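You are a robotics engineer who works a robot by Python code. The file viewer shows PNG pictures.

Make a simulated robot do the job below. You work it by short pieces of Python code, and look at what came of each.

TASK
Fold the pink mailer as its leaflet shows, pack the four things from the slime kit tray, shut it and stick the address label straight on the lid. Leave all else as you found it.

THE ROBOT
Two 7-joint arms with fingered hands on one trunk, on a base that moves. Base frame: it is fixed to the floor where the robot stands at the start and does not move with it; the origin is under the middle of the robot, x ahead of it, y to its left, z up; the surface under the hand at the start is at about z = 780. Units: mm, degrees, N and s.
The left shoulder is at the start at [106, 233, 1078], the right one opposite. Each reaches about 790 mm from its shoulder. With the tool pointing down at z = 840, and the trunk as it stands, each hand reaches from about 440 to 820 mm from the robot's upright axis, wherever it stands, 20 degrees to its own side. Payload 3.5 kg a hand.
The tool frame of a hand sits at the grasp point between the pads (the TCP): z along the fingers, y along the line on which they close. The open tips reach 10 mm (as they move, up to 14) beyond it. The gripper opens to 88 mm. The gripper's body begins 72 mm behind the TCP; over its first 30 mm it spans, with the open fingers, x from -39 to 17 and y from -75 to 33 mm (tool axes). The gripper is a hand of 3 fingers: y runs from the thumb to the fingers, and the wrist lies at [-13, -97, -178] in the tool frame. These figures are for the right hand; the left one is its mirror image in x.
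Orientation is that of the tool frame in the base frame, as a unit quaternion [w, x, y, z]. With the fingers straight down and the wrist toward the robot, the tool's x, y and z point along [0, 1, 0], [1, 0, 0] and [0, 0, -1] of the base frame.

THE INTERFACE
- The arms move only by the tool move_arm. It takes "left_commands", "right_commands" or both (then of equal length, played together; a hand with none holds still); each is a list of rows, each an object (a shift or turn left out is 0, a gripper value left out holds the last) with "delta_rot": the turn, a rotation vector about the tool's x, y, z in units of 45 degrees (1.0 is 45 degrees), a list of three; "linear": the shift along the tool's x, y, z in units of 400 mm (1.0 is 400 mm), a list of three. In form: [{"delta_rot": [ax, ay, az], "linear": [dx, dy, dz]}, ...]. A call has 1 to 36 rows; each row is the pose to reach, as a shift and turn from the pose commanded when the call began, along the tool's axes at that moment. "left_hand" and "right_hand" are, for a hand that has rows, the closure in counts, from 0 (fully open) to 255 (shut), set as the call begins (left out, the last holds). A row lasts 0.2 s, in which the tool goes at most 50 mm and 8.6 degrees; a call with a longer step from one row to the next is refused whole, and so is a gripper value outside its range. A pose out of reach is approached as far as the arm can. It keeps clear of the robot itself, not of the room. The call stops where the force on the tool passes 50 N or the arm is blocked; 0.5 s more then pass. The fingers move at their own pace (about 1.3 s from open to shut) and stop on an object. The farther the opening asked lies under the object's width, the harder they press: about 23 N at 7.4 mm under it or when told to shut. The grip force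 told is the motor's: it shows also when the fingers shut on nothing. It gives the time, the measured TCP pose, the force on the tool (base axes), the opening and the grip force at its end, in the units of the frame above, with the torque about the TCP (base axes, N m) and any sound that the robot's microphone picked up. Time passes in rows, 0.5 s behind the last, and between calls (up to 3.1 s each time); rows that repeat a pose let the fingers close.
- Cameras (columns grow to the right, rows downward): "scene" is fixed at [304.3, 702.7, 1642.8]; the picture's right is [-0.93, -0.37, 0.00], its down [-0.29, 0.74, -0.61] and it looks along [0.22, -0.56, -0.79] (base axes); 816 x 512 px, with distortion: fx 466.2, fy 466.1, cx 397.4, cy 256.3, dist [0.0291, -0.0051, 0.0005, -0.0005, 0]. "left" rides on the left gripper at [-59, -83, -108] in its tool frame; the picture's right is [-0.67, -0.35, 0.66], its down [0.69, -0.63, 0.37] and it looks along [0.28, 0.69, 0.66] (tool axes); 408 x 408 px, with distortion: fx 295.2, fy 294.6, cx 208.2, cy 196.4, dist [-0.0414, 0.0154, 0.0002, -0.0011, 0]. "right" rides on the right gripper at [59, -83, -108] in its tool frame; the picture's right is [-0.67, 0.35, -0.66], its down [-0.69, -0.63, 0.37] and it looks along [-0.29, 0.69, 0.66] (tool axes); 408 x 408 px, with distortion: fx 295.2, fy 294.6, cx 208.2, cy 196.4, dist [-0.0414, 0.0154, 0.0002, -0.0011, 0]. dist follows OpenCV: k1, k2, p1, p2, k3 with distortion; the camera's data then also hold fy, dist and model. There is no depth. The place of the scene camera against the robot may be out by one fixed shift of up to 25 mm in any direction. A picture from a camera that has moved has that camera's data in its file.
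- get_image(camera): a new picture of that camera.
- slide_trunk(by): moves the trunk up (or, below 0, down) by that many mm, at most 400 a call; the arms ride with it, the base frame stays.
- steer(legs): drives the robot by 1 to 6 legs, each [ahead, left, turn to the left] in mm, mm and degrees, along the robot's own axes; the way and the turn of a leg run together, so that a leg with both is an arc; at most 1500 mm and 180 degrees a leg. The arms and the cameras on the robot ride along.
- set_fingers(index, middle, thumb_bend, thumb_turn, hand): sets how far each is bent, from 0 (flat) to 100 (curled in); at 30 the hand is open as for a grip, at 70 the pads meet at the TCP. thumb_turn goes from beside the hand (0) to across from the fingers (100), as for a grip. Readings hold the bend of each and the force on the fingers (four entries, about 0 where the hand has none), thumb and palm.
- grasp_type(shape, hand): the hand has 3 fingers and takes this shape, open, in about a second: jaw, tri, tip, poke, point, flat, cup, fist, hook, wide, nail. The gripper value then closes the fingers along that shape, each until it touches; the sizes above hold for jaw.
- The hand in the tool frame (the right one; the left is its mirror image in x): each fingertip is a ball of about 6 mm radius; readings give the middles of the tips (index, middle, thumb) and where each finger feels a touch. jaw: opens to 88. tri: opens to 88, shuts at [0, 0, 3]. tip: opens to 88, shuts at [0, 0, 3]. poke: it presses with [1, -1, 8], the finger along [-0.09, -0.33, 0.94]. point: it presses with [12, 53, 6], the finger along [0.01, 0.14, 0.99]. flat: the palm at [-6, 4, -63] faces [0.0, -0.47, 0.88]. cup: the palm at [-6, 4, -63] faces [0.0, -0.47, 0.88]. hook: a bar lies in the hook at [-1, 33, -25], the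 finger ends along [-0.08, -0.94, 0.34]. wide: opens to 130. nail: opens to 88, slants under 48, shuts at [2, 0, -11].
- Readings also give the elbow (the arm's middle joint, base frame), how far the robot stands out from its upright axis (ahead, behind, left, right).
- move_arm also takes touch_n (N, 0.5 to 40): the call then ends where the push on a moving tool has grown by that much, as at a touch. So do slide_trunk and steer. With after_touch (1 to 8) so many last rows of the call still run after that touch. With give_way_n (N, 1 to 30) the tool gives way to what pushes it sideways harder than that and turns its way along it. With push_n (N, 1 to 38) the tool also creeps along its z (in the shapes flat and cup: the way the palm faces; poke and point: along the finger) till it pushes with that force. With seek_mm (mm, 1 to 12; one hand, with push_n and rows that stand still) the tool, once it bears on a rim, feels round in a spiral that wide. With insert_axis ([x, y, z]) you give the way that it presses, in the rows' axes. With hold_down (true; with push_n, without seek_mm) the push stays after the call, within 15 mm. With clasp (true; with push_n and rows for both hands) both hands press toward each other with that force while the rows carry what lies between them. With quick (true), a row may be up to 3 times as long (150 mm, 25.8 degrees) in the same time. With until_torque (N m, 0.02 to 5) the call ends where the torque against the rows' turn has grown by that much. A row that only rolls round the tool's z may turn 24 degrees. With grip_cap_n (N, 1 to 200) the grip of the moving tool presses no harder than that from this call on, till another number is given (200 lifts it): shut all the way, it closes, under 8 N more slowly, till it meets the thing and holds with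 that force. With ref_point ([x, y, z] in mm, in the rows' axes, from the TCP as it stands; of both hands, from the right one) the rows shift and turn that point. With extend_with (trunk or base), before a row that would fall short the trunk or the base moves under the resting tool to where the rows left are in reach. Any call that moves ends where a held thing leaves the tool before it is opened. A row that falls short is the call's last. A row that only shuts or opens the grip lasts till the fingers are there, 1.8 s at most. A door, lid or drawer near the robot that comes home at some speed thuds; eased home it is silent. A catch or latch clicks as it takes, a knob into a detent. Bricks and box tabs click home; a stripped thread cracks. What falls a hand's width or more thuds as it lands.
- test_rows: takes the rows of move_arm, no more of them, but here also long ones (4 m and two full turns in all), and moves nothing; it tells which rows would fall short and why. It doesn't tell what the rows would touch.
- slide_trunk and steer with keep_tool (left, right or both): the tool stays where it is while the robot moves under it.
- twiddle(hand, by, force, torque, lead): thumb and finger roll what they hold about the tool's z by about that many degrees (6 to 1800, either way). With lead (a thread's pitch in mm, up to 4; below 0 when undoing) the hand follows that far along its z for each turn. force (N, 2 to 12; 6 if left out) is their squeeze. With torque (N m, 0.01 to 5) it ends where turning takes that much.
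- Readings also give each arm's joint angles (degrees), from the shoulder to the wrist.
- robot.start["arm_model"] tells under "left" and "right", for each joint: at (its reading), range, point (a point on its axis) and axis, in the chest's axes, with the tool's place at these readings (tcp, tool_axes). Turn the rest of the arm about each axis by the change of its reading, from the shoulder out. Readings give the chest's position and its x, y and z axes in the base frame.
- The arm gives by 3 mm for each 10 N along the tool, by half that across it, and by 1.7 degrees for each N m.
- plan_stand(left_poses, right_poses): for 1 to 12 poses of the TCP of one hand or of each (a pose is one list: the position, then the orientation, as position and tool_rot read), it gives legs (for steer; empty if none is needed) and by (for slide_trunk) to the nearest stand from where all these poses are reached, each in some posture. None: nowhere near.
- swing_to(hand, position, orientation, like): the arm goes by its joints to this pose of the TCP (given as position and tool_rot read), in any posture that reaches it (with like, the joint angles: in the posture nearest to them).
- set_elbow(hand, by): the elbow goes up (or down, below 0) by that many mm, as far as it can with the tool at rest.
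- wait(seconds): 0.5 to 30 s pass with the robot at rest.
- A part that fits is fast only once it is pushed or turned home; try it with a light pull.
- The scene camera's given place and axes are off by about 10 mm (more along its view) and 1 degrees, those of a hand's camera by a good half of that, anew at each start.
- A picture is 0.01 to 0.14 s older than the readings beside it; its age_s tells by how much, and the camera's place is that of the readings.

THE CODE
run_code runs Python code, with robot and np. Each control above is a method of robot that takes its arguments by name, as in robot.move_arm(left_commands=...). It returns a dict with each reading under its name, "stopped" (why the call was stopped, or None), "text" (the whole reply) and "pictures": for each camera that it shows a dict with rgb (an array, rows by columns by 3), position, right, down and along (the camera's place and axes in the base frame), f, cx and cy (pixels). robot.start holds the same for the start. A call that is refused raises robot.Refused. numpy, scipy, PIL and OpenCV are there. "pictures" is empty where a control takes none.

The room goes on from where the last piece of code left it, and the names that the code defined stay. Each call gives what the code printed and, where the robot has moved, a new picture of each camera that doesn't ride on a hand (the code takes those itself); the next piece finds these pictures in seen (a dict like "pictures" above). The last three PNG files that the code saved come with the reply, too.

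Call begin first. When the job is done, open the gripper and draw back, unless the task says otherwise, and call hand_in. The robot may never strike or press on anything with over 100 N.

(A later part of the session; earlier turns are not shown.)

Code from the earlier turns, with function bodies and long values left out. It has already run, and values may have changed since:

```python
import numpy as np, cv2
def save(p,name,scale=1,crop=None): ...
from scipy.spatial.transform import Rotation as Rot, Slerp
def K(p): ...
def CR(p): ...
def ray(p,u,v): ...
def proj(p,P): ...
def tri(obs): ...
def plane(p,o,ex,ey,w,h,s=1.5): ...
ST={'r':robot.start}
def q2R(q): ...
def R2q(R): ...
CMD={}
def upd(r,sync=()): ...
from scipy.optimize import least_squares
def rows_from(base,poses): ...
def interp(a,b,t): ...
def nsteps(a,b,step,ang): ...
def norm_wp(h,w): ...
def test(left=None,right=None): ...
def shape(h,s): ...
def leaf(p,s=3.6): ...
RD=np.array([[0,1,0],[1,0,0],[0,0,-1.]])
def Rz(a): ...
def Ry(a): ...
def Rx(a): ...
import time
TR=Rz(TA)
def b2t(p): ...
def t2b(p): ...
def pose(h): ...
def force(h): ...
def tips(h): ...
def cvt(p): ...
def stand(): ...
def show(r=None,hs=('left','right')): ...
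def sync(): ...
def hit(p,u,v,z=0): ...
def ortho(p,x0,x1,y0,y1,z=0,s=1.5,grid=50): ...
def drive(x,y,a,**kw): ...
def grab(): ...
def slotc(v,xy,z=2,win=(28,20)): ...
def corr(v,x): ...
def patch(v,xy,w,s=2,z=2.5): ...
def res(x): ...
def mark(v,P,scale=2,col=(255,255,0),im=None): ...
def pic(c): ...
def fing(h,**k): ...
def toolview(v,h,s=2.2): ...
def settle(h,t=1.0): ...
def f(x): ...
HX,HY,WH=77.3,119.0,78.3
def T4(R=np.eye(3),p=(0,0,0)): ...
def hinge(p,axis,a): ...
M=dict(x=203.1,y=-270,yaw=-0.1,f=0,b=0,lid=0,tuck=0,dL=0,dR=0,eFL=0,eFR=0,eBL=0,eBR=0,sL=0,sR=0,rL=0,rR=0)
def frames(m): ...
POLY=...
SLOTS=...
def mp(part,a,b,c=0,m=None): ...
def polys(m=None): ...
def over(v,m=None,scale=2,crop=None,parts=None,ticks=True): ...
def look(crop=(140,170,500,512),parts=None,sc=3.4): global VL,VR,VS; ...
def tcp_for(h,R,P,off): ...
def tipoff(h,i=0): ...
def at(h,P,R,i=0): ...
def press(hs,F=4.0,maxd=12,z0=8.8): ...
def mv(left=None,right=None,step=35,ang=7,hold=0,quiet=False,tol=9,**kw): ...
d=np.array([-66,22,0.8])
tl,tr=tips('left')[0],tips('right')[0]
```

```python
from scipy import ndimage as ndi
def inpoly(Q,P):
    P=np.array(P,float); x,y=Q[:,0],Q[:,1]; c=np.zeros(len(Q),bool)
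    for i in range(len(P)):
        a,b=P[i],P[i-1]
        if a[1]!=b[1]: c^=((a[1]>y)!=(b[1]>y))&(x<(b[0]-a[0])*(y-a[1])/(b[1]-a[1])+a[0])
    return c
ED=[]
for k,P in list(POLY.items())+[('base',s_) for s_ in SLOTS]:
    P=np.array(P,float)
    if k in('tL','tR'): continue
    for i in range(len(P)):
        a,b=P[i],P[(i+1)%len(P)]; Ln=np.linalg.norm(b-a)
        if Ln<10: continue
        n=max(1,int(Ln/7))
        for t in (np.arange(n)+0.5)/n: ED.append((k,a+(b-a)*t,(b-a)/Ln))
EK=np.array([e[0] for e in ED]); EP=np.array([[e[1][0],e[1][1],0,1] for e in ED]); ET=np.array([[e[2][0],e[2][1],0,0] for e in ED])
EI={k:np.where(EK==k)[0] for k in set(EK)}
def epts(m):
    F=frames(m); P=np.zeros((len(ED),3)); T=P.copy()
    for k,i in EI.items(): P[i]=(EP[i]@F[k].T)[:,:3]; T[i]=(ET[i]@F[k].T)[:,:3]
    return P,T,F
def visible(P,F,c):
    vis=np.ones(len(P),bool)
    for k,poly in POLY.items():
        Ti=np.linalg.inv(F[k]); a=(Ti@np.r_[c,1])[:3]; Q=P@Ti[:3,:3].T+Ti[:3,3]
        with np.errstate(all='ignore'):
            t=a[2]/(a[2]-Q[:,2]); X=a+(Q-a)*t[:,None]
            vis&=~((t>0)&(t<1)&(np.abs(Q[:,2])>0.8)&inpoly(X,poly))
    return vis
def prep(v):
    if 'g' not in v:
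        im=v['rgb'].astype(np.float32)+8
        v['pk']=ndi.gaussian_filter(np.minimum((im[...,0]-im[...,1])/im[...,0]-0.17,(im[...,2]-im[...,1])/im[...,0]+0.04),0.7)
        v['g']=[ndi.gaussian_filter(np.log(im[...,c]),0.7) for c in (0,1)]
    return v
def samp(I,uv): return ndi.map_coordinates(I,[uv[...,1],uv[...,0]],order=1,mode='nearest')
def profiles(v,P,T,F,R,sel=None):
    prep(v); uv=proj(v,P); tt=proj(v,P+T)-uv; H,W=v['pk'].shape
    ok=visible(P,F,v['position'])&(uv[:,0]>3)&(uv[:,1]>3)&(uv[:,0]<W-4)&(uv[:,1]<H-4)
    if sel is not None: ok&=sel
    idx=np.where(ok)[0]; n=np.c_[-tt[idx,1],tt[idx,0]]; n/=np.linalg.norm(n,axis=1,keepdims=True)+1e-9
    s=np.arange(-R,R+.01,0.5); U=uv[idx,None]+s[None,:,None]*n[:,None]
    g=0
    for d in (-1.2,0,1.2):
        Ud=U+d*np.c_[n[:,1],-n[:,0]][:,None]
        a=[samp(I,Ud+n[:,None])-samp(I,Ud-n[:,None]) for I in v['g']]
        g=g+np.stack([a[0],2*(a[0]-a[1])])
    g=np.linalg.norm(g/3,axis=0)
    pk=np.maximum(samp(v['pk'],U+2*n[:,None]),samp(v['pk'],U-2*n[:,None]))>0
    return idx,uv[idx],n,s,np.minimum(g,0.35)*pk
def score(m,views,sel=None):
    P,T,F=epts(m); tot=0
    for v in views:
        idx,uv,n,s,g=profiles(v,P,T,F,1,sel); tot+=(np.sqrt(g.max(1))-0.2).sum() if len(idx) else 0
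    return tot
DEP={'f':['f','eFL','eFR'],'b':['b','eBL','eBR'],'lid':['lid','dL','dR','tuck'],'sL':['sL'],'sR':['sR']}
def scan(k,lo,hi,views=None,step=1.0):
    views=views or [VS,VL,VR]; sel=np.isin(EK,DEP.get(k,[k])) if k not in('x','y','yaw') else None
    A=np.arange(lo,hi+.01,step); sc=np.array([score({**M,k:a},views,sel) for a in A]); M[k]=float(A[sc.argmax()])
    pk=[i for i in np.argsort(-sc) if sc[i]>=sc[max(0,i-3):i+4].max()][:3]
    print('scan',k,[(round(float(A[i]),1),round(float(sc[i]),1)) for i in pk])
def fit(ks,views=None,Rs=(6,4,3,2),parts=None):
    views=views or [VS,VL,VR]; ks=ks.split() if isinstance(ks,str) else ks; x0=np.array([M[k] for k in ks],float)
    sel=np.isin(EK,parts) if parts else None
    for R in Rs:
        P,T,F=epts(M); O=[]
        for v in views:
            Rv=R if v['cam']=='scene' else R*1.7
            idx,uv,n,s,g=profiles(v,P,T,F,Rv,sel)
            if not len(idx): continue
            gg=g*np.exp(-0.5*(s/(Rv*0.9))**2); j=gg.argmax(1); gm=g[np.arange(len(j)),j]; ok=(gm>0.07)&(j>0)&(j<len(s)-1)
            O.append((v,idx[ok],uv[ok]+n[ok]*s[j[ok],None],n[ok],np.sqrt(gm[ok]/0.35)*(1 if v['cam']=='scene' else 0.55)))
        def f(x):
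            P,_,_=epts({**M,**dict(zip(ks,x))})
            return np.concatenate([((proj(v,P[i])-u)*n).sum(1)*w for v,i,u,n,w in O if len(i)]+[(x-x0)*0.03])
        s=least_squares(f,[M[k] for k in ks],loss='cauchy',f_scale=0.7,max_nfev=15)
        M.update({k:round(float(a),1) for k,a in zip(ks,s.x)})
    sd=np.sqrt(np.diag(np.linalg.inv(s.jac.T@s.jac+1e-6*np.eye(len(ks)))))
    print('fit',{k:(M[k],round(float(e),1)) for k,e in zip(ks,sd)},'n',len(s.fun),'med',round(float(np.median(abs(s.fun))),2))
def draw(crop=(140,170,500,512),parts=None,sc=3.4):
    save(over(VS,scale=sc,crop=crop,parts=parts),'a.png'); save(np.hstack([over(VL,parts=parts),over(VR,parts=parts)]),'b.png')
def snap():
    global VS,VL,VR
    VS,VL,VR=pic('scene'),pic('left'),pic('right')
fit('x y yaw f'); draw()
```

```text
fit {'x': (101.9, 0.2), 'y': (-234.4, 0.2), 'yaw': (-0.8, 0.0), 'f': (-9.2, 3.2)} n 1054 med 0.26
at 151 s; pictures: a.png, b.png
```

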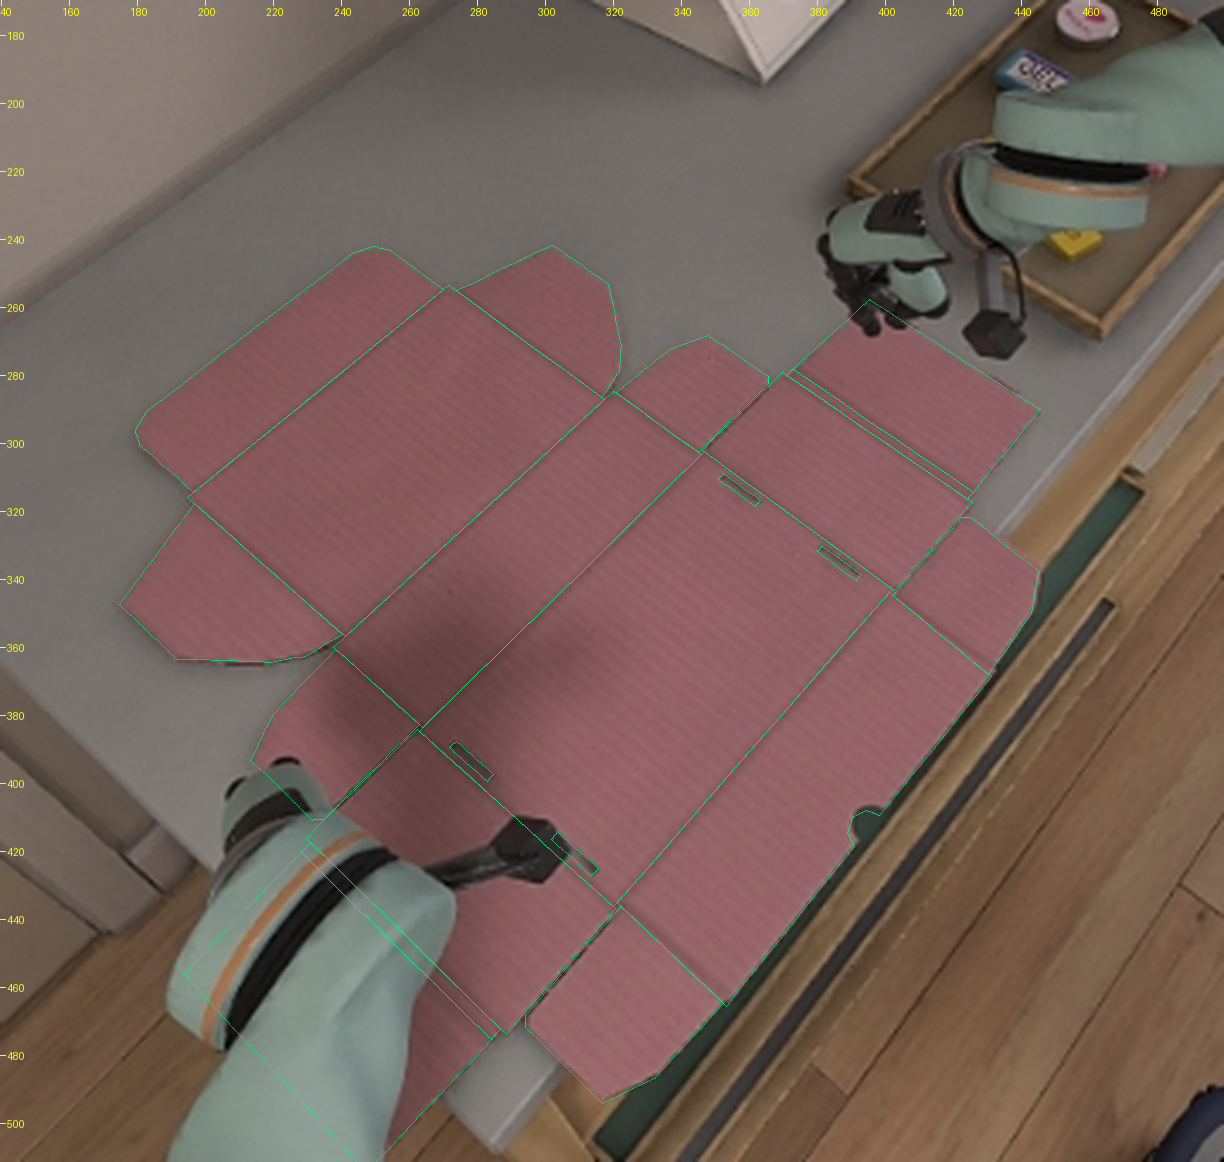

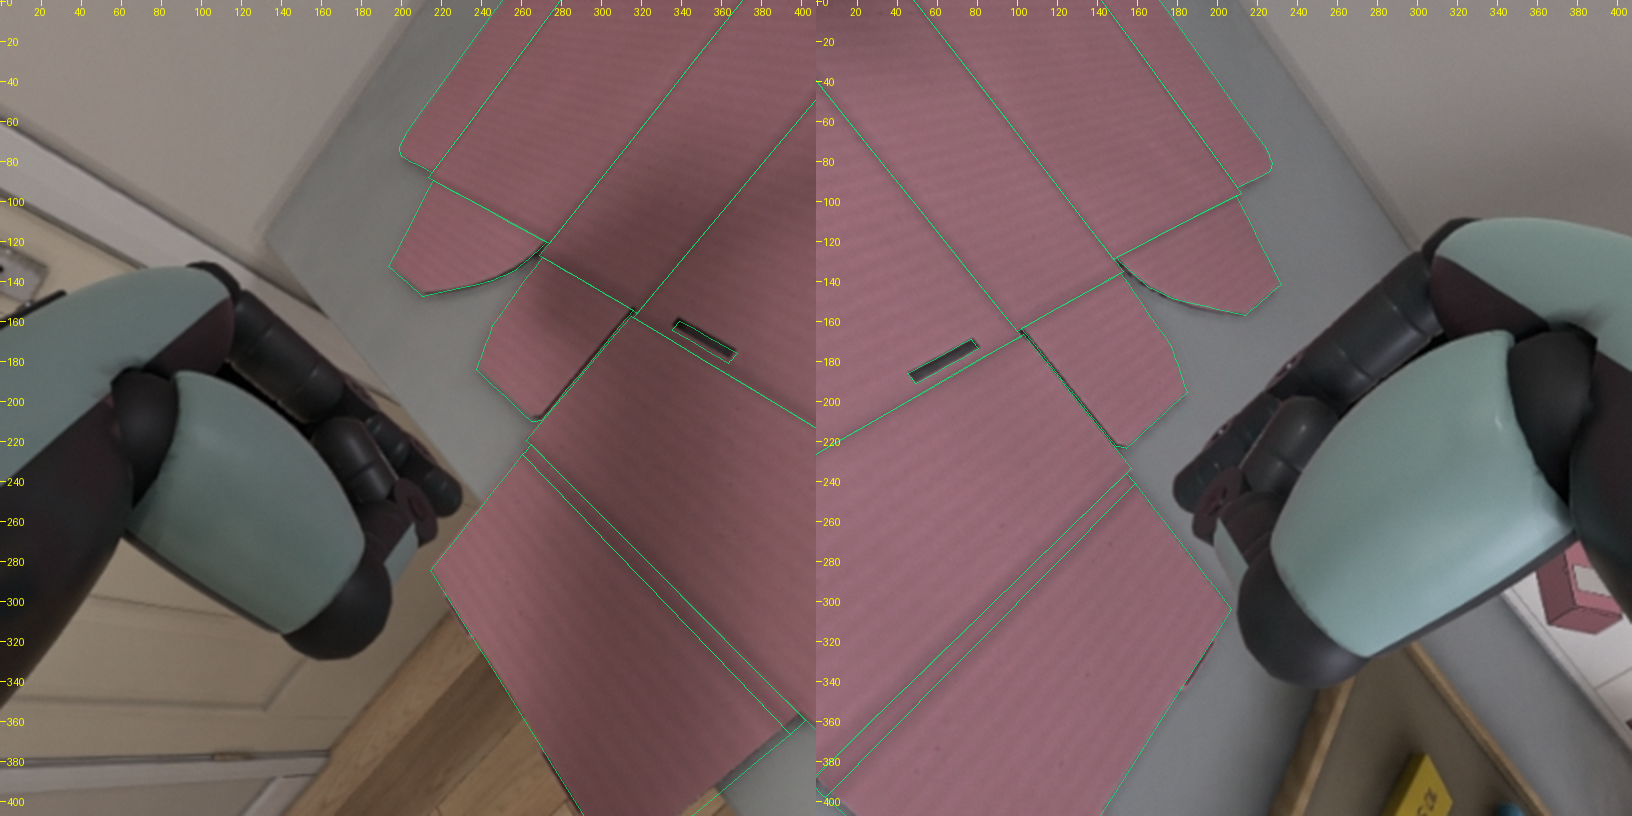

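```python
M['f']=0
RLh=Rz(-80)@RD
p=mp('base',-5,45)
mv(left=at('left',p+[0,0,50],RLh),right=([-150,-330,80],Rz(10)@RD))
shape('right','jaw');robot.wait(seconds=.5);shape('right','flat');settle('right',1.5)
mv(left=at('left',p+[0,0,12],RLh),step=15,quiet=True)
press(['left'],F=7)
def fpt(th,rho=60,y=-45,off=8): return mp('f',-HX-rho,y,-off,{**M,'f':th})
RF=Rz(10)@RD
P0=fpt(-22)
mv(right=[at('right',P0+[-50,0,30],RF,1),at('right',P0+[-50,0,0],RF,1)],quiet=True)
mv(right=at('right',P0,RF,1),step=15)
print(tips('right'))
snap();draw()
```

```text
! left off target by 31.0 mm 12.8 deg
  ! right off target by 60.0 mm 0.5 deg
t 153.9 stopped: None ['right hand out of reach, approached as far as the arm can: row 9 (row 9: joint 4 at its end (1 is at the shoulder); short by 9.0 mm and 0.0 degrees)', "left joints allow a turn about the tool's z of: [70.0, -120.0]", "right joints allow a turn about the tool's z of: [290.0, -180.0]"]
  left [  99.4 -161.    69.4] F [-0.1  0.6  0.4] w 0.0 ff [0.0, 0.0, 0.1, 0.0, 0.0, 0.0] j [74, 45, -50, 83, 106, -73, -1]
  right [ -95.6 -353.2   90.5] F [-0.3  1.4  0. ] w 0.0 ff [0.1, 0.1, 0.1, 0.0, 0.0, 0.0] j [140, 50, -134, 144, -158, 61, -65]
right flat [0.0, 0.0, 32.0, 0.0] [[9.2, 79.2, -17.7], [-9.0, 88.9, -16.8], [34.4, 48.0, -38.8]] 0.1
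press left [  99.1 -188.    10.6] [  97.4 -185.2    8.8] [-1.1 -0.3  7.7]
  ! right off target by 118.9 mm 0.4 deg
t 161.5 stopped: None ['right hand out of reach, approached as far as the arm can: row 2 (row 2: joint 4, 5 at its end (1 is at the shoulder); short by 8.0 mm and 0.0 degrees)', "right joints allow a turn about the tool's z of: [290.0, 0.0]"]
  right [-121.6 -327.7   55.7] F [ 0.  -0.5 -0.3] w 0.1 ff [0.0, 0.1, 0.0, 0.0, 0.0, 0.1] j [136, 37, -132, 144, -164, 71, -55]
  ! right off target by 105.5 mm 0.6 deg
t 162.2 stopped: None ['right hand out of reach, approached as far as the arm can: row 1 (row 1: joint 4, 5 at its end (1 is at the shoulder); short by 11.0 mm and 0.0 degrees)', "right joints allow a turn about the tool's z of: [290.0, 0.0]"]
  right [-119.9 -326.5   51.7] F [-0.  -0.6  0.5] w 0.1 ff [0.0, 0.0, 0.0, 0.0, 0.1, 0.0] j [136, 36, -133, 144, -164, 70, -54]
[[ -43.3 -303.7   68.9]
 [ -30.7 -320.    68.1]
 [ -78.3 -284.    89.9]]
at 162 s; pictures: scene, a.png, b.png
```

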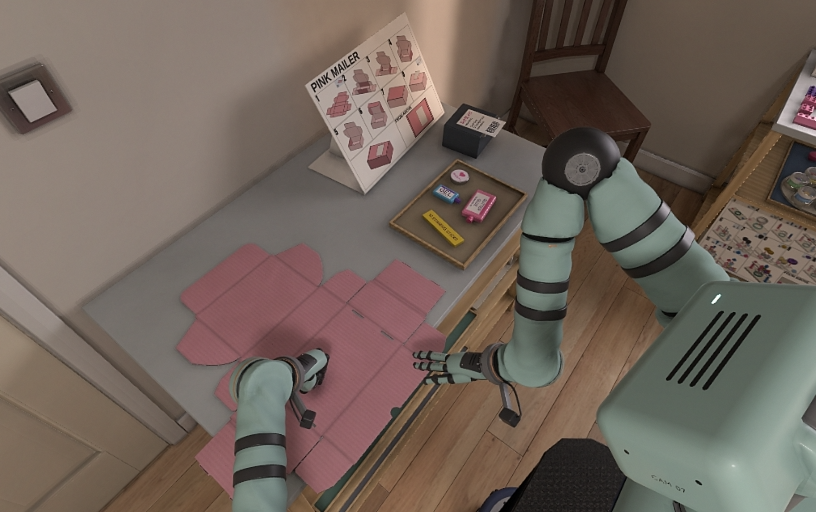

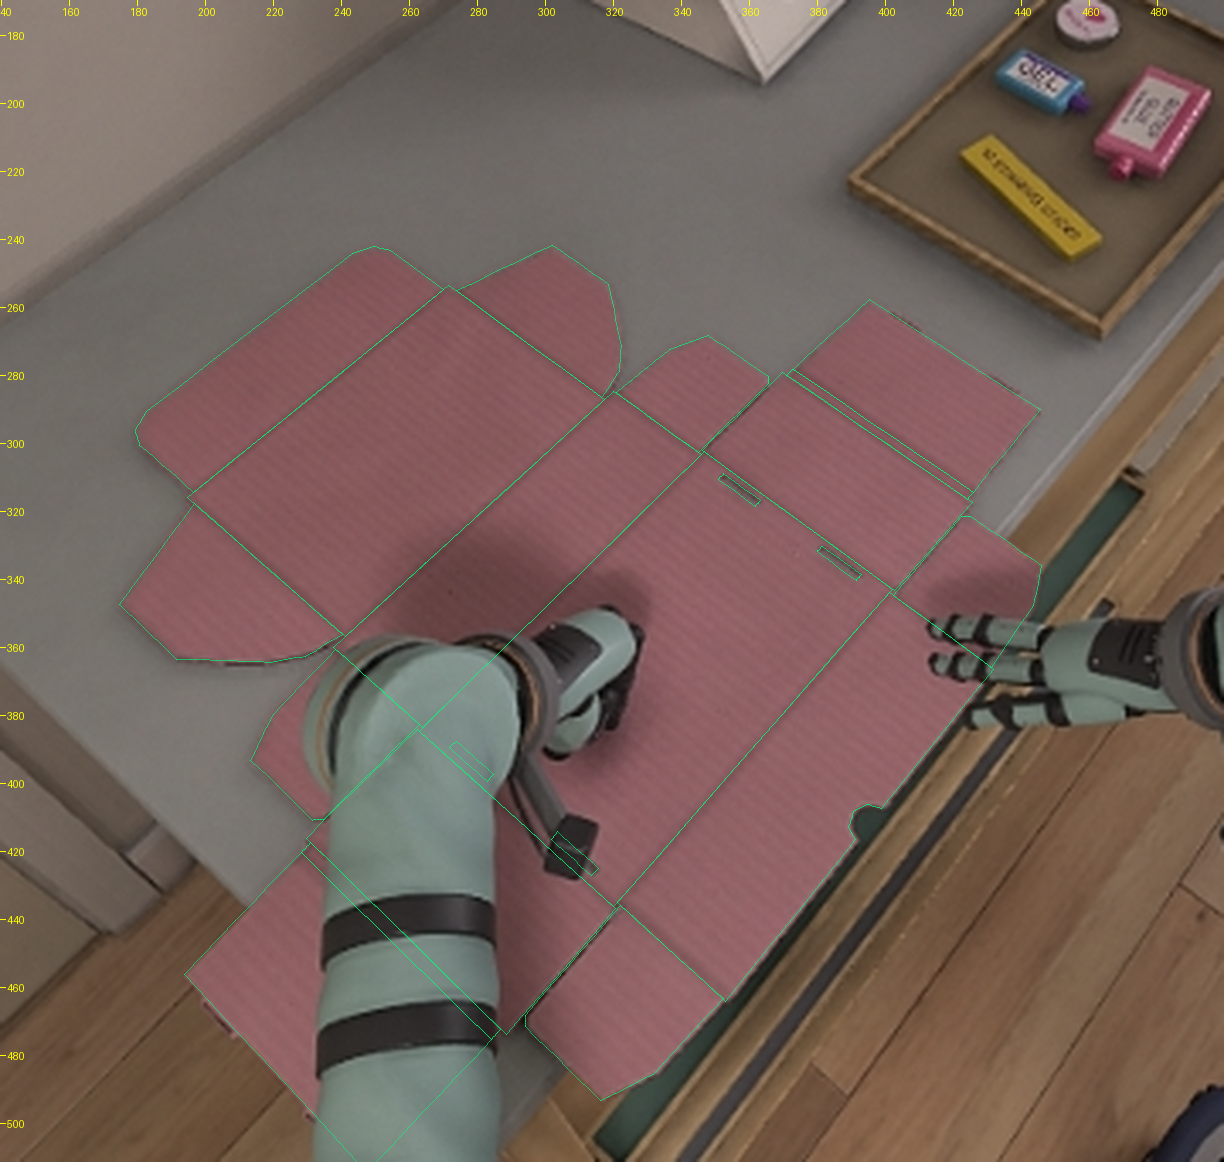

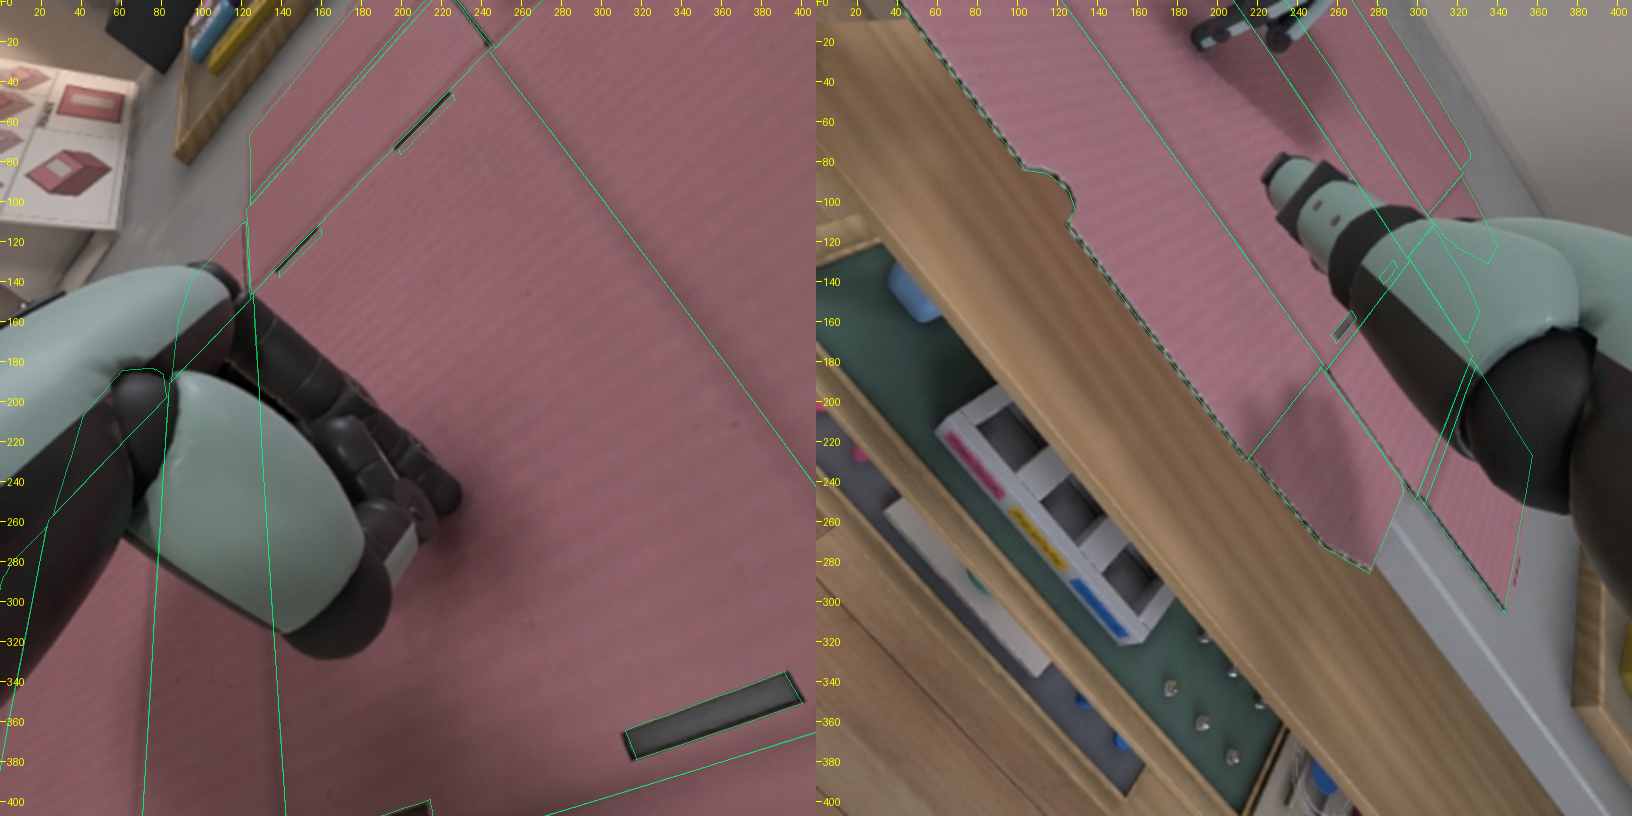

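```python
class Bad(Exception): pass
def go(*a,**k):
    k.setdefault('quiet',True); r=mv(*a,**k)
    if r['bad']: raise Bad('move failed')
    return r
def trunk(by,**k):
    r=robot.slide_trunk(by=by,**k); upd(r); sync(); print('trunk',r['trunk travel left (down, up)'],b2t(r['chest position']),r['chest axes'][0],r['stopped']); return r
AM=robot.start['arm_model']
def chestT():
    r=ST['r']; return T4(TR.T@np.array(r['chest axes']).T,b2t(r['chest position']))
def fk(h,q,C=None,pts=False):
    a=AM[h]; T=np.eye(4); J=[]
    for i in range(7):
        ax=np.array(a['axis'][i]); ax=ax/np.linalg.norm(ax)
        J.append(((T@np.r_[a['point'][i],1])[:3],T[:3,:3]@ax)); T=T@hinge(a['point'][i],ax,q[i]-a['at'][i])
    E=T@T4(np.array(a['tool_axes']).T,a['tcp']); C=chestT() if C is None else C; E=C@E
    if pts: return E,[((C@np.r_[p,1])[:3],C[:3,:3]@x) for p,x in J]
    return E
for h in ('left','right'):
    E,J=fk(h,ST['r'][h+'_joint angles'],pts=True); print(E[:3,3],pose(h)[0],J[3][0],b2t(ST['r'][h+'_elbow']))
def ik(h,p,R,q0=None,C=None,it=60):
    q=np.array(ST['r'][h+'_joint angles'] if q0 is None else q0,float); rg=np.array(AM[h]['range']); C=chestT() if C is None else C
    for k in range(it):
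        E,J=fk(h,q,C,True); e=np.r_[p-E[:3,3],200*Rot.from_matrix(R@E[:3,:3].T).as_rotvec()]
        if np.linalg.norm(e)<0.3 and k>6: break
        A=np.array([np.r_[np.cross(x,E[:3,3]-o),200*x] for o,x in J]).T*np.pi/180
        Ai=A.T@np.linalg.inv(A@A.T+0.05*np.eye(6))
        g=np.clip(25-(q-rg[:,0]),0,25)-np.clip(25-(rg[:,1]-q),0,25)
        dq=Ai@e+(np.eye(7)-Ai@A)@g*0.2; dq*=min(1,12/np.abs(dq).max()); q=np.clip(q+dq,rg[:,0],rg[:,1])
    return q,np.linalg.norm(e),np.minimum(q-rg[:,0],rg[:,1]-q).min()
go(left=(CMD['left'][0]+[0,0,30],None))
trunk(110); drive(-560,-280,0); show()
test(right=[at('right',P0+[-50,0,30],RF,1),at('right',P0+[-50,0,0],RF,1),at('right',P0,RF,1),at('right',fpt(60),RF,1),at('right',fpt(130),RF,1)])
test(left=at('left',p+[0,0,7],RLh))
```

```text
[  97.5 -184.4   14.2] [ 100.7 -185.2   12.6] [-134.8   89.3  189.8] [-136.1   88.5  190. ]
[-123.2 -324.6   53.5] [-119.9 -326.5   51.7] [-145.6 -486.5  475.8] [-146.3 -489.6  474.9]
trunk [-271.0, 183.0] [-499.8 -239.6  415. ] [0.9553, -0.2802, -0.094] None
stand [-556.9 -278.1   -0.3] None
t 166.5 stopped: None []
  left [  37.3 -226.6  150.5] F [ 0.3 -0.4 -0.2] w 0.0 ff [0.0, 0.0, 0.0, 0.0, 0.0, 0.1] j [68, 24, -39, 54, 107, -86, -27]
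  right [-182.8 -367.7  163.3] F [ 0.3 -0.7 -0.7] w 0.1 ff [0.0, 0.1, 0.0, 0.1, 0.1, 0.1] j [117, 43, -124, 136, -162, 71, -71]
right hand would fall short: row 1, 2, 3 (row 1: joint 5 at its end (1 is at the shoulder); short by 172.0 mm and 0.0 degrees; another posture of the arm reaches the last pose; with extend_with the robot looks for a place from which the rows are in reach)
right fingertips at the last pose, as now bent (base frame): [[478.0, 375.0, 832.0], [486.0, 356.0, 831.0], [450.0, 404.0, 853.0]]
left hand would fall short: row 1 (row 1: the arm is stretched; short by 85.0 mm and 0.0 degrees; the last pose is in reach with the trunk moved by -150.0 mm; with extend_with the robot looks for a place from which the rows are in reach)
left fingertips at the last pose, as now bent (base frame): [[549.0, 431.0, 787.0], [558.0, 433.0, 829.0], [546.0, 434.0, 824.0]]
at 167 s; pictures: scene
```

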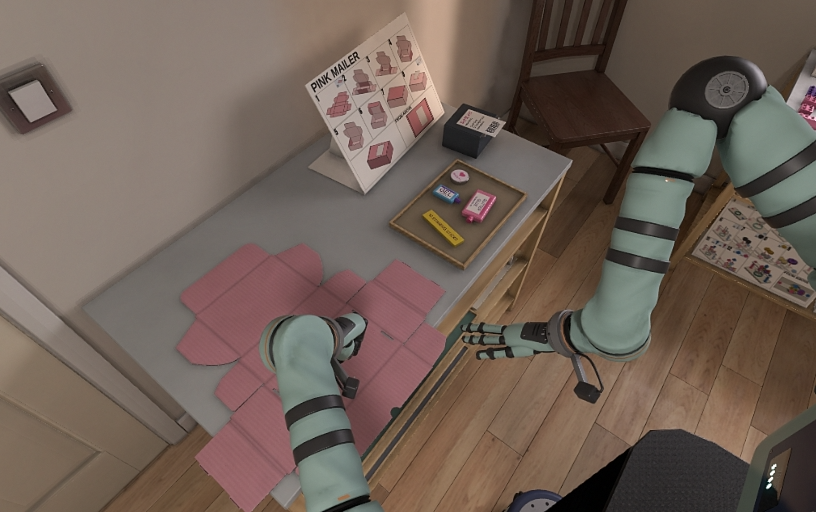

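```python
def rodr(ax,a):
    x,y,z=ax; c,s_=np.cos(a),np.sin(a); C=1-c
    return np.array([[c+x*x*C,x*y*C-z*s_,x*z*C+y*s_],[y*x*C+z*s_,c+y*y*C,y*z*C-x*s_],[z*x*C-y*s_,z*y*C+x*s_,c+z*z*C]])
AMn={h:(np.array(a['point'],float),np.array(a['axis'])/np.linalg.norm(a['axis'],axis=1,keepdims=True),np.array(a['at']),np.array(a['tcp'],float),np.array(a['tool_axes']).T,np.array(a['range'])) for h,a in AM.items()}
def fkq(h,q,C):
    pt,ax,a0,tcp,ta,_=AMn[h]; R=C[:3,:3]; t=C[:3,3]; O=np.zeros((7,3)); X=O.copy(); dq=np.radians(q-a0)
    for i in range(7):
        O[i]=R@pt[i]+t; X[i]=R@ax[i]; R=R@rodr(ax[i],dq[i]); t=O[i]-R@pt[i]
    return R@tcp+t,R@ta,O,X
def ik(h,p,R,q0=None,C=None,it=40,mg=35):
    q=np.array(ST['r'][h+'_joint angles'] if q0 is None else q0,float); rg=AMn[h][5]; C=chestT() if C is None else C
    for k in range(it):
        pe,Re,O,X=fkq(h,q,C); e=np.r_[p-pe,200*cv2.Rodrigues(R@Re.T)[0].ravel()]
        A=np.c_[np.cross(X,pe-O),200*X].T*np.pi/180
        Ai=A.T@np.linalg.inv(A@A.T+0.02*np.eye(6))
        g=np.clip(mg-(q-rg[:,0]),0,mg)-np.clip(mg-(rg[:,1]-q),0,mg)
        dq=Ai@e+(np.eye(7)-Ai@A)@g*0.3; m=np.abs(dq).max()
        if m<0.15: break
        q=np.clip(q+dq*min(1,15/m),rg[:,0],rg[:,1])
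    return q,np.linalg.norm(e),np.minimum(q-rg[:,0],rg[:,1]-q).min()
def chest_at(x,y,a,dz):
    return T4(Rz(a)@Ry(14.2-0.073*dz),np.array([x,y,286.7+1.06*dz])+Rz(a)@[46-0.38*dz,0,0])
def mir(q): return np.array(q)*[1,1,1,1,-1,-1,-1]
SEEDS=[[75,45,-55,90,70,-80,60],[60,60,-40,100,100,-50,0],[40,40,-30,100,40,-60,30],[100,60,-90,100,130,-60,130],[50,30,-40,100,-60,70,-60],[30,40,-20,110,-20,40,0]]
def evalposes(h,poses,C,seeds=None):
    best=None
    for sd in seeds or SEEDS:
        q=np.array(sd,float) if h=='left' else mir(sd); mn=99; Q=[]
        for p_,R_ in poses:
            q,e,m=ik(h,p_,R_,q,C); mn=min(mn,m-e, q[3]-20); Q.append(q)
        if best is None or mn>best[0]: best=(mn,Q)
    return best
def plan(left=None,right=None,xs=(-500,),ys=(-250,),hs=(0,),dzs=(0,),seeds=None,top=6):
    out=[]
    for x in xs:
      for y in ys:
        for a in hs:
          for dz in dzs:
            C=chest_at(x,y,a,dz); b={h:evalposes(h,P,C,seeds) for h,P in (('left',left),('right',right)) if P}
            out.append((min(v[0] for v in b.values()),(x,y,a,dz),b))
    out.sort(key=lambda o:-o[0])
    for o in out[:top]: print(round(o[0]),o[1],{h:(round(v[0]),np.round(v[1][0]).astype(int).tolist(),np.round(v[1][-1]).astype(int).tolist()) for h,v in o[2].items()})
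    return out
t=time.time()
RP=[at('right',P0+[-40,0,0],RF,1),at('right',P0,RF,1),at('right',fpt(60),RF,1),at('right',fpt(130),RF,1)]
o=plan([at('left',p+[0,0,7],RLh)],RP,xs=(-560,-620),ys=(-280,-180,-80),hs=(0,-25),dzs=(-80,0),seeds=SEEDS[:4]); print(time.time()-t)
```

```text
32 (-620, -180, -25, -80) {'left': (46, [70, 63, -30, 75, 118, -87, -11], [70, 63, -30, 75, 118, -87, -11]), 'right': (32, [65, 9, -46, 111, 61, -121, 81], [92, 10, -46, 79, 71, -102, 69])}
32 (-620, -180, -25, 0) {'left': (39, [67, 55, -43, 59, 119, -74, -28], [67, 55, -43, 59, 119, -74, -28]), 'right': (32, [53, 9, -51, 99, 45, -97, 65], [85, 9, -58, 68, 64, -79, 61])}
32 (-560, -180, -25, 0) {'left': (54, [56, 60, -35, 82, 109, -73, -14], [56, 60, -35, 82, 109, -73, -14]), 'right': (32, [42, 9, -50, 112, 42, -107, 67], [72, 10, -49, 88, 60, -97, 68])}
29 (-620, -280, -25, -80) {'left': (35, [59, 75, -25, 76, 129, -88, -21], [59, 75, -25, 76, 129, -88, -21]), 'right': (29, [136, 8, -108, 99, -135, 58, -90], [133, 6, -99, 66, -110, 57, -132])}
27 (-620, -80, -25, -80) {'left': (47, [84, 54, -47, 67, 115, -78, -9], [84, 54, -47, 67, 115, -78, -9]), 'right': (27, [61, 25, -39, 116, 68, -113, 71], [82, 15, -32, 85, 70, -108, 57])}
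27 (-560, -80, -25, 0) {'left': (53, [70, 50, -50, 73, 106, -66, -9], [70, 50, -50, 73, 106, -66, -9]), 'right': (27, [40, 23, -41, 117, 51, -99, 57], [62, 14, -34, 92, 60, -101, 52])}
5.707569360733032
at 167 s; pictures: none, as the robot has not moved
```

```python
RF=Rz(30)@Ry(-15)@RD
RP=[at('right',P0+[-40,0,0],RF,1),at('right',P0,RF,1),at('right',fpt(60),RF,1),at('right',fpt(130),RF,1)]
o=plan([at('left',p+[0,0,7],RLh)],RP,xs=(-560,-620),ys=(-280,-180),hs=(0,-25),dzs=(-80,0),seeds=SEEDS[:4],top=12)
```

```text
39 (-620, -180, -25, 0) {'left': (39, [67, 55, -43, 59, 119, -74, -28], [67, 55, -43, 59, 119, -74, -28]), 'right': (44, [61, 29, -68, 99, 39, -48, 48], [83, 21, -69, 71, 66, -41, 30])}
35 (-620, -280, -25, -80) {'left': (35, [59, 75, -25, 76, 129, -88, -21], [59, 75, -25, 76, 129, -88, -21]), 'right': (35, [92, 22, -82, 108, 43, -67, 85], [107, 17, -79, 79, 65, -49, 60])}
32 (-560, -280, -25, 0) {'left': (43, [45, 71, -29, 83, 121, -72, -26], [45, 71, -29, 83, 121, -72, -26]), 'right': (32, [43, 11, -60, 105, 29, -70, 45], [71, 9, -58, 84, 48, -62, 46])}
32 (-560, -180, -25, 0) {'left': (54, [56, 60, -35, 82, 109, -73, -14], [56, 60, -35, 82, 109, -73, -14]), 'right': (32, [51, 32, -63, 112, 35, -57, 49], [72, 26, -60, 91, 57, -54, 39])}
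30 (-620, -280, -25, 0) {'left': (40, [56, 63, -32, 62, 124, -81, -34], [56, 63, -32, 62, 124, -81, -34]), 'right': (30, [54, 10, -61, 92, 33, -61, 46], [86, 7, -69, 64, 57, -45, 41])}
29 (-620, -180, -25, -80) {'left': (46, [70, 63, -30, 75, 118, -87, -11], [70, 63, -30, 75, 118, -87, -11]), 'right': (29, [70, 34, -61, 115, 49, -67, 56], [89, 25, -57, 86, 69, -61, 40])}
25 (-560, -280, -25, -80) {'left': (35, [46, 83, -18, 94, 128, -78, -16], [46, 83, -18, 94, 128, -78, -16]), 'right': (25, [53, 9, -56, 119, 39, -93, 56], [80, 10, -50, 96, 56, -83, 54])}
17 (-560, -280, 0, 0) {'left': (26, [82, 32, -55, 46, 124, -78, -38], [82, 32, -55, 46, 124, -78, -38]), 'right': (17, [14, 16, -35, 126, 21, -77, 38], [37, 12, -22, 112, 40, -89, 36])}
17 (-560, -180, -25, -80) {'left': (48, [61, 69, -27, 94, 116, -82, -1], [61, 69, -27, 94, 116, -82, -1]), 'right': (17, [60, 34, -57, 127, 47, -78, 59], [79, 27, -50, 103, 65, -74, 48])}
12 (-560, -180, 0, 0) {'left': (13, [87, 16, -48, 33, 113, -78, -35], [87, 16, -48, 33, 113, -78, -35]), 'right': (12, [12, 41, -31, 131, 30, -64, 43], [37, 42, -26, 117, 53, -73, 42])}
11 (-620, -280, 0, -80) {'left': (11, [99, 30, -48, 31, 126, -92, -36], [99, 30, -48, 31, 126, -92, -36]), 'right': (12, [35, 19, -31, 132, 38, -99, 52], [57, 17, -18, 111, 54, -103, 47])}
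4 (-620, -180, 0, -80) {'left': (4, [104, 18, -52, 24, 123, -85, -34], [104, 18, -52, 24, 123, -85, -34]), 'right': (6, [32, 50, -27, 138, 48, -79, 57], [56, 49, -24, 116, 67, -82, 49])}
at 167 s; pictures: none, as the robot has not moved
```

```python
def swing(h,pR,like=None):
    p_,R_=pR; k={} if like is None else {'like':[float(v) for v in like]}
    r=robot.swing_to(hand=h,position=[float(v) for v in t2b(p_)],orientation=R2q(TR@R_),**k); upd(r); sync(); show(r,(h,)); return r
go(left=(CMD['left'][0]+[-20,60,110],None))
trunk(-120); show()
drive(-610,-190,-25); show()
print([ (h,b2t(ST['r'][h+'_elbow'])) for h in CMD])
```

```text
trunk [-151.0, 303.0] [-514.9 -278.6  289.8] [0.931, -0.2731, -0.2423] None
t 170.4 stopped: None []
  left [  17.1 -165.2  139.6] F [ 0.5 -0.7 -0.8] w 0.0 ff [0.0, 0.0, 0.0, 0.0, 0.0, 0.0] j [76, 50, -39, 87, 123, -94, -5]
  right [-180.1 -366.    44.1] F [-0.3 -0.3 -1. ] w 0.1 ff [0.0, 0.0, 0.0, 0.1, 0.0, 0.0] j [139, 34, -134, 145, -164, 69, -50]
stand [-611.3 -191.3  -25.1] None
t 172.9 stopped: None []
  left [ -39.7 -335.5  138.6] F [ 0.5 -0.8  0.3] w 0.0 ff [0.0, 0.0, 0.0, 0.0, 0.1, 0.0] j [76, 50, -39, 86, 123, -94, -5]
  right [-304.  -431.1   42.7] F [0.8 0.8 0. ] w 0.1 ff [0.0, 0.0, 0.1, 0.0, 0.0, 0.1] j [139, 34, -134, 144, -164, 69, -50]
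[('left', array([-121.2,    0.9,  234. ])), ('right', array([-392.8, -556.7,  473.9]))]
at 173 s; pictures: scene
```

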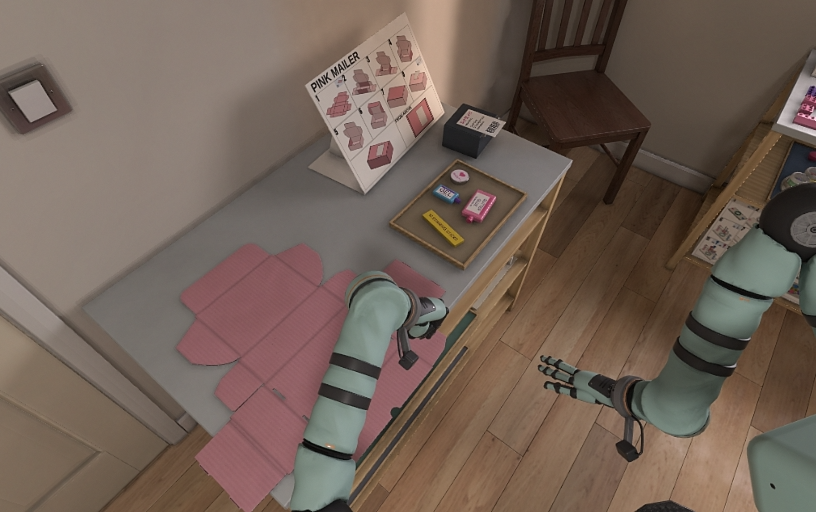

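```python
go(left=at('left',p+[0,0,60],RLh))
tg=at('right',[-190,-380,120],RF,1)
q,e,m=ik('right',*tg,q0=[61,29,-68,99,39,-48,48]); print(q,e,m)
swing('right',tg,q)
test(right=[at('right',P0+[-50,0,30],RF,1),at('right',P0+[-50,0,0],RF,1),at('right',P0,RF,1),at('right',fpt(60),RF,1),at('right',fpt(130),RF,1)])
```

```text
[ 62.4  63.9 -56.  140.1  59.2 -59.9  57.2] 0.6408094879353892 3.9322267322456526
t 179.4 stopped: None []
  right [-265.4 -413.4   81.4] F [-0.6  0.2 -0.1] w 0.1 ff [0.0, 0.0, 0.0, 0.0, 0.0, 0.0] j [63, 64, -56, 141, 59, -61, 58]
every row is in reach
right fingertips at the last pose, as now bent (base frame): [[470.0, 371.0, 831.0], [484.0, 356.0, 833.0], [430.0, 387.0, 843.0]]
at 179 s; pictures: scene
```

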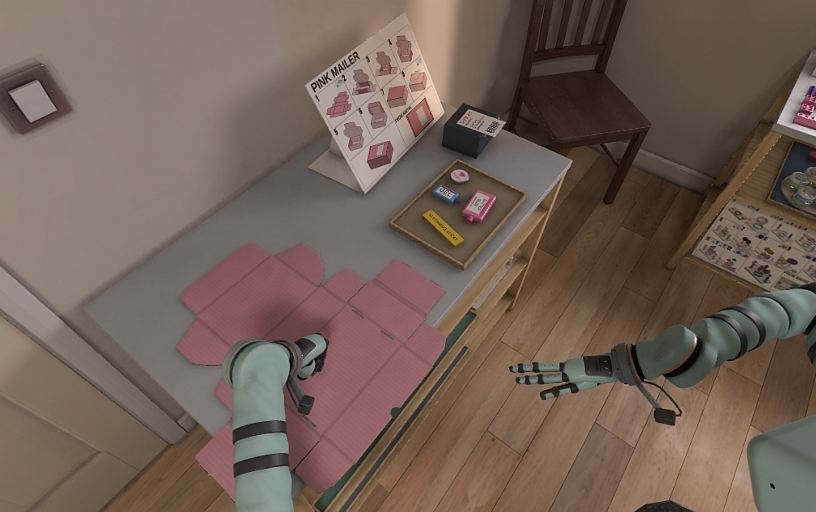

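```python
go(right=[at('right',P0+[-55,-20,30],RF,1),at('right',P0+[-55,-20,0],RF,1)])
go(left=at('left',p+[0,0,12],RLh),step=15)
press(['left'],F=8)
go(right=at('right',P0,RF,1),step=15)
def mf(h): return TR.T@np.array(ST['r'].get(h+'_mean force',ST['r'][h+'_contact_force']))
for a0,a1 in ((-22,10),(10,30),(30,50)):
    go(right=[at('right',fpt(a),RF,1) for a in np.linspace(a0,a1,6)[1:]],hold=3)
    print(a1,tips('right')[1],mf('right'),ST['r']['right_finger forces'],mf('left'))
M['f']=50; snap(); fit('x y yaw f'); draw()
```

```text
press left [ 100.1 -189.1    5.7] [  98.9 -188.5    9.3] [0.5 0.7 8.9]
10 [ -35.9 -276.8    0.4] [-0.6 -0.3 -2.5] [0.0, 1.8, 0.0, 0.0, 0.1, 0.0] [-0.8  2.6 11.2]
30 [ -31.9 -278.2   26.4] [-0.9 -0.7 -4.3] [0.0, 3.5, 0.0, 0.0, 0.0, 0.0] [ 0.8  1.2 11. ]
50 [ -20.  -279.5   35.8] [-3.2 -1.1 -3.3] [0.0, 4.3, 0.0, 0.1, 0.1, 0.1] [ 3.4 -0.1  9.8]
fit {'x': (105.5, 0.1), 'y': (-235.8, 0.1), 'yaw': (0.6, 0.0), 'f': (42.6, 0.3)} n 1089 med 0.22
at 195 s; pictures: scene, a.png, b.png
```

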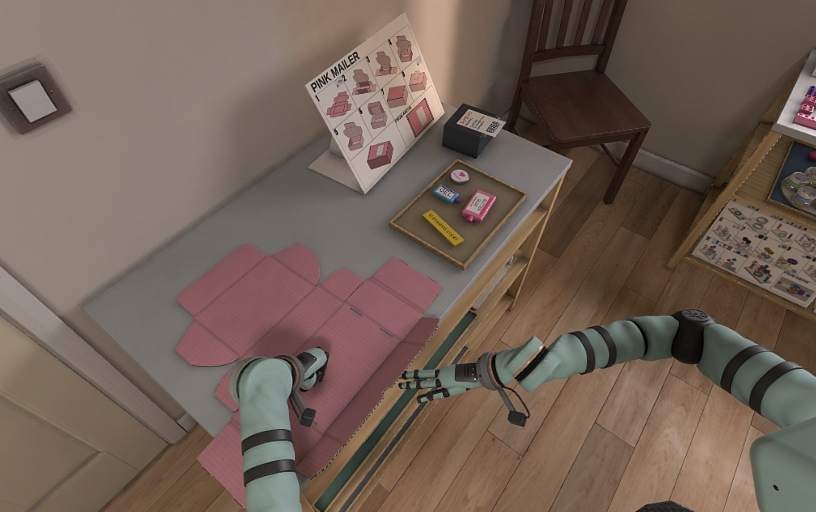

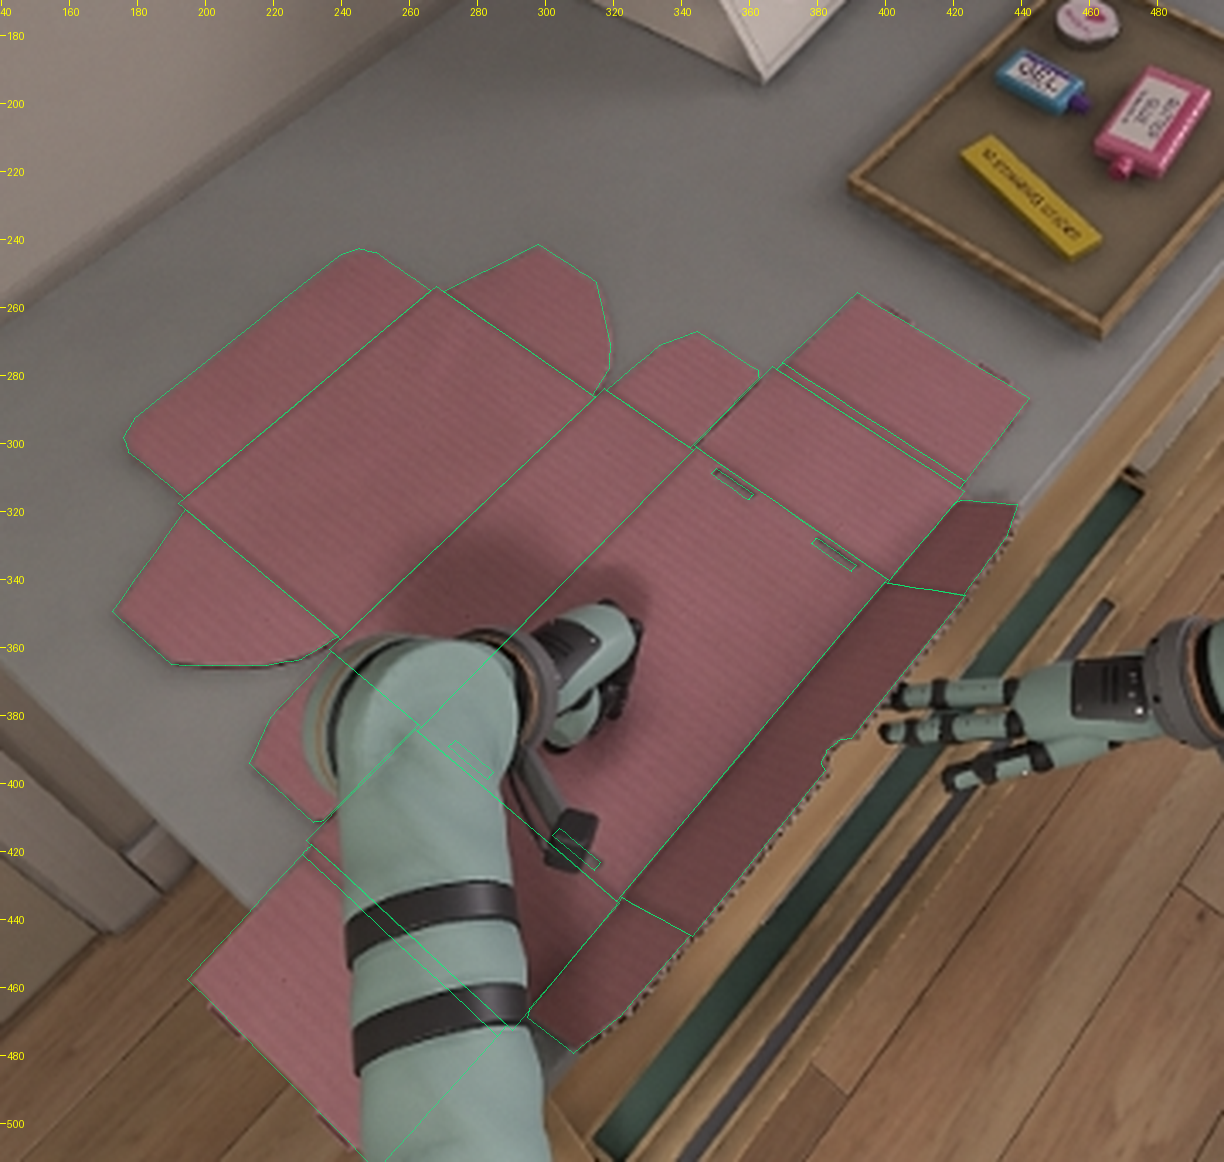

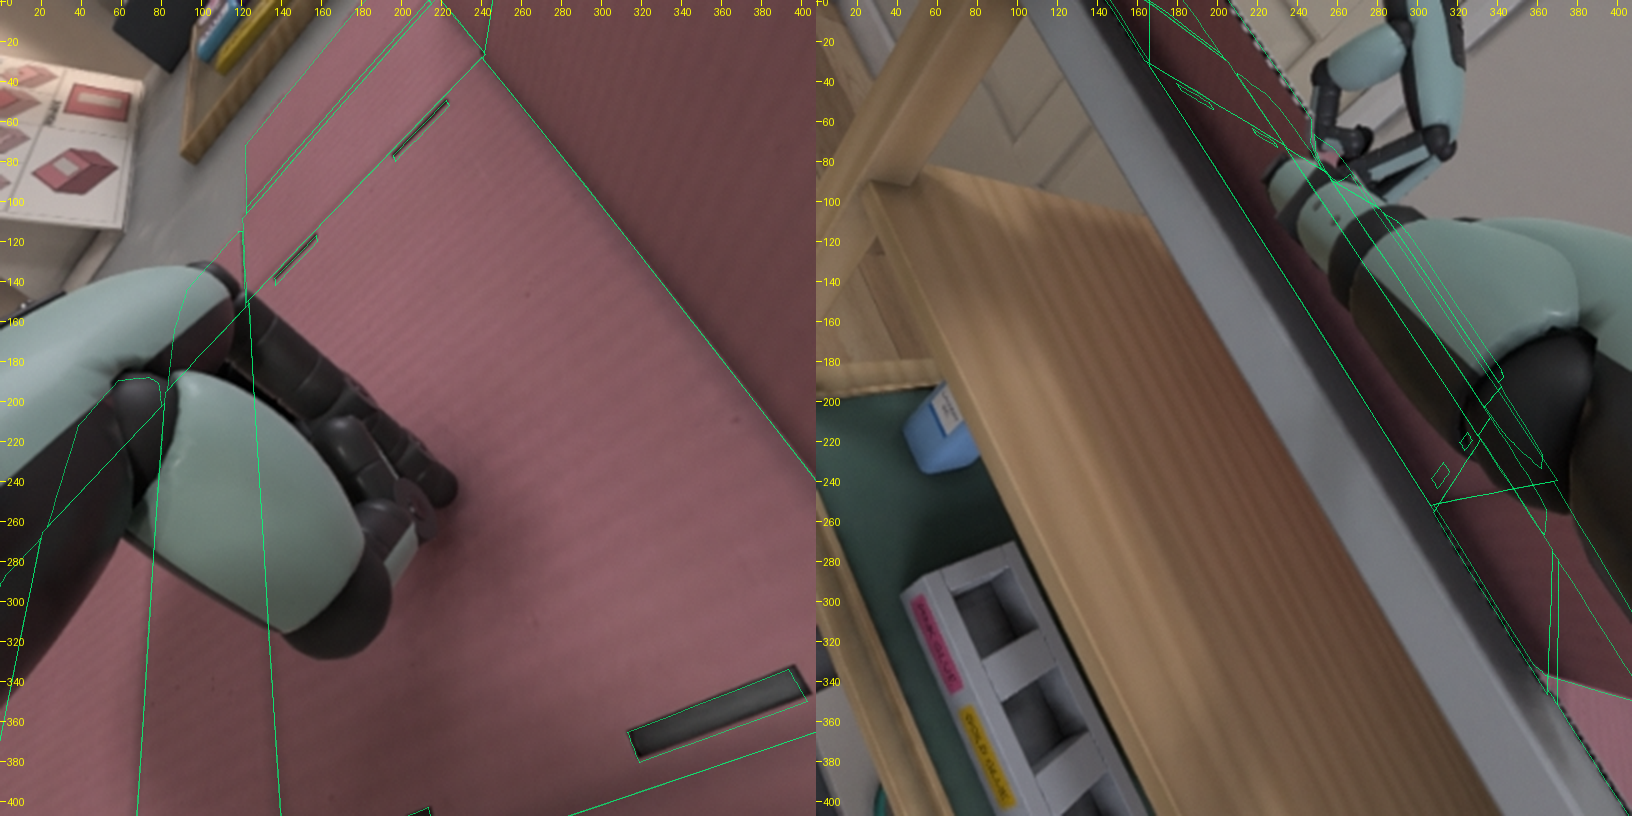

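```python
go(right=at('right',fpt(5,rho=66,y=-45,off=14),RF,1),step=10,hold=3)
snap(); scan('f',0,45); fit('x y yaw f'); print(mf('right'))
press(['left'],F=18,maxd=8); print(ST['r']['left_bend'],ST['r']['left_fingertips'])
draw()
```

```text
scan f [(19.0, 42.6)]
fit {'x': (105.3, 0.1), 'y': (-236.0, 0.1), 'yaw': (0.7, 0.0), 'f': (18.9, 0.2)} n 989 med 0.22
[-0.2  0.2 -0.2]
  ! left off target by 10.7 mm 0.6 deg
t 197.2 stopped: None ["left joints allow a turn about the tool's z of: [30.0, -150.0]"]
  left [ 102.6 -188.7   13. ] F [ 3.4 -1.6 15.5] w 0.0 ff [15.6, 0.1, 0.0, 0.1, 0.0, 0.0] j [60, 54, -31, 64, 112, -79, -25]
press left [ 100.1 -189.1    2.6] [ 102.4 -191.6   10.2] [ 3.4 -1.6 15.5]
[68.0, 93.0, 100.0, 100.0] [[-0.7, 2.8, 2.8], [6.7, -2.3, -39.1], [-5.2, -2.8, -34.8]]
at 197 s; pictures: scene, a.png, b.png
```

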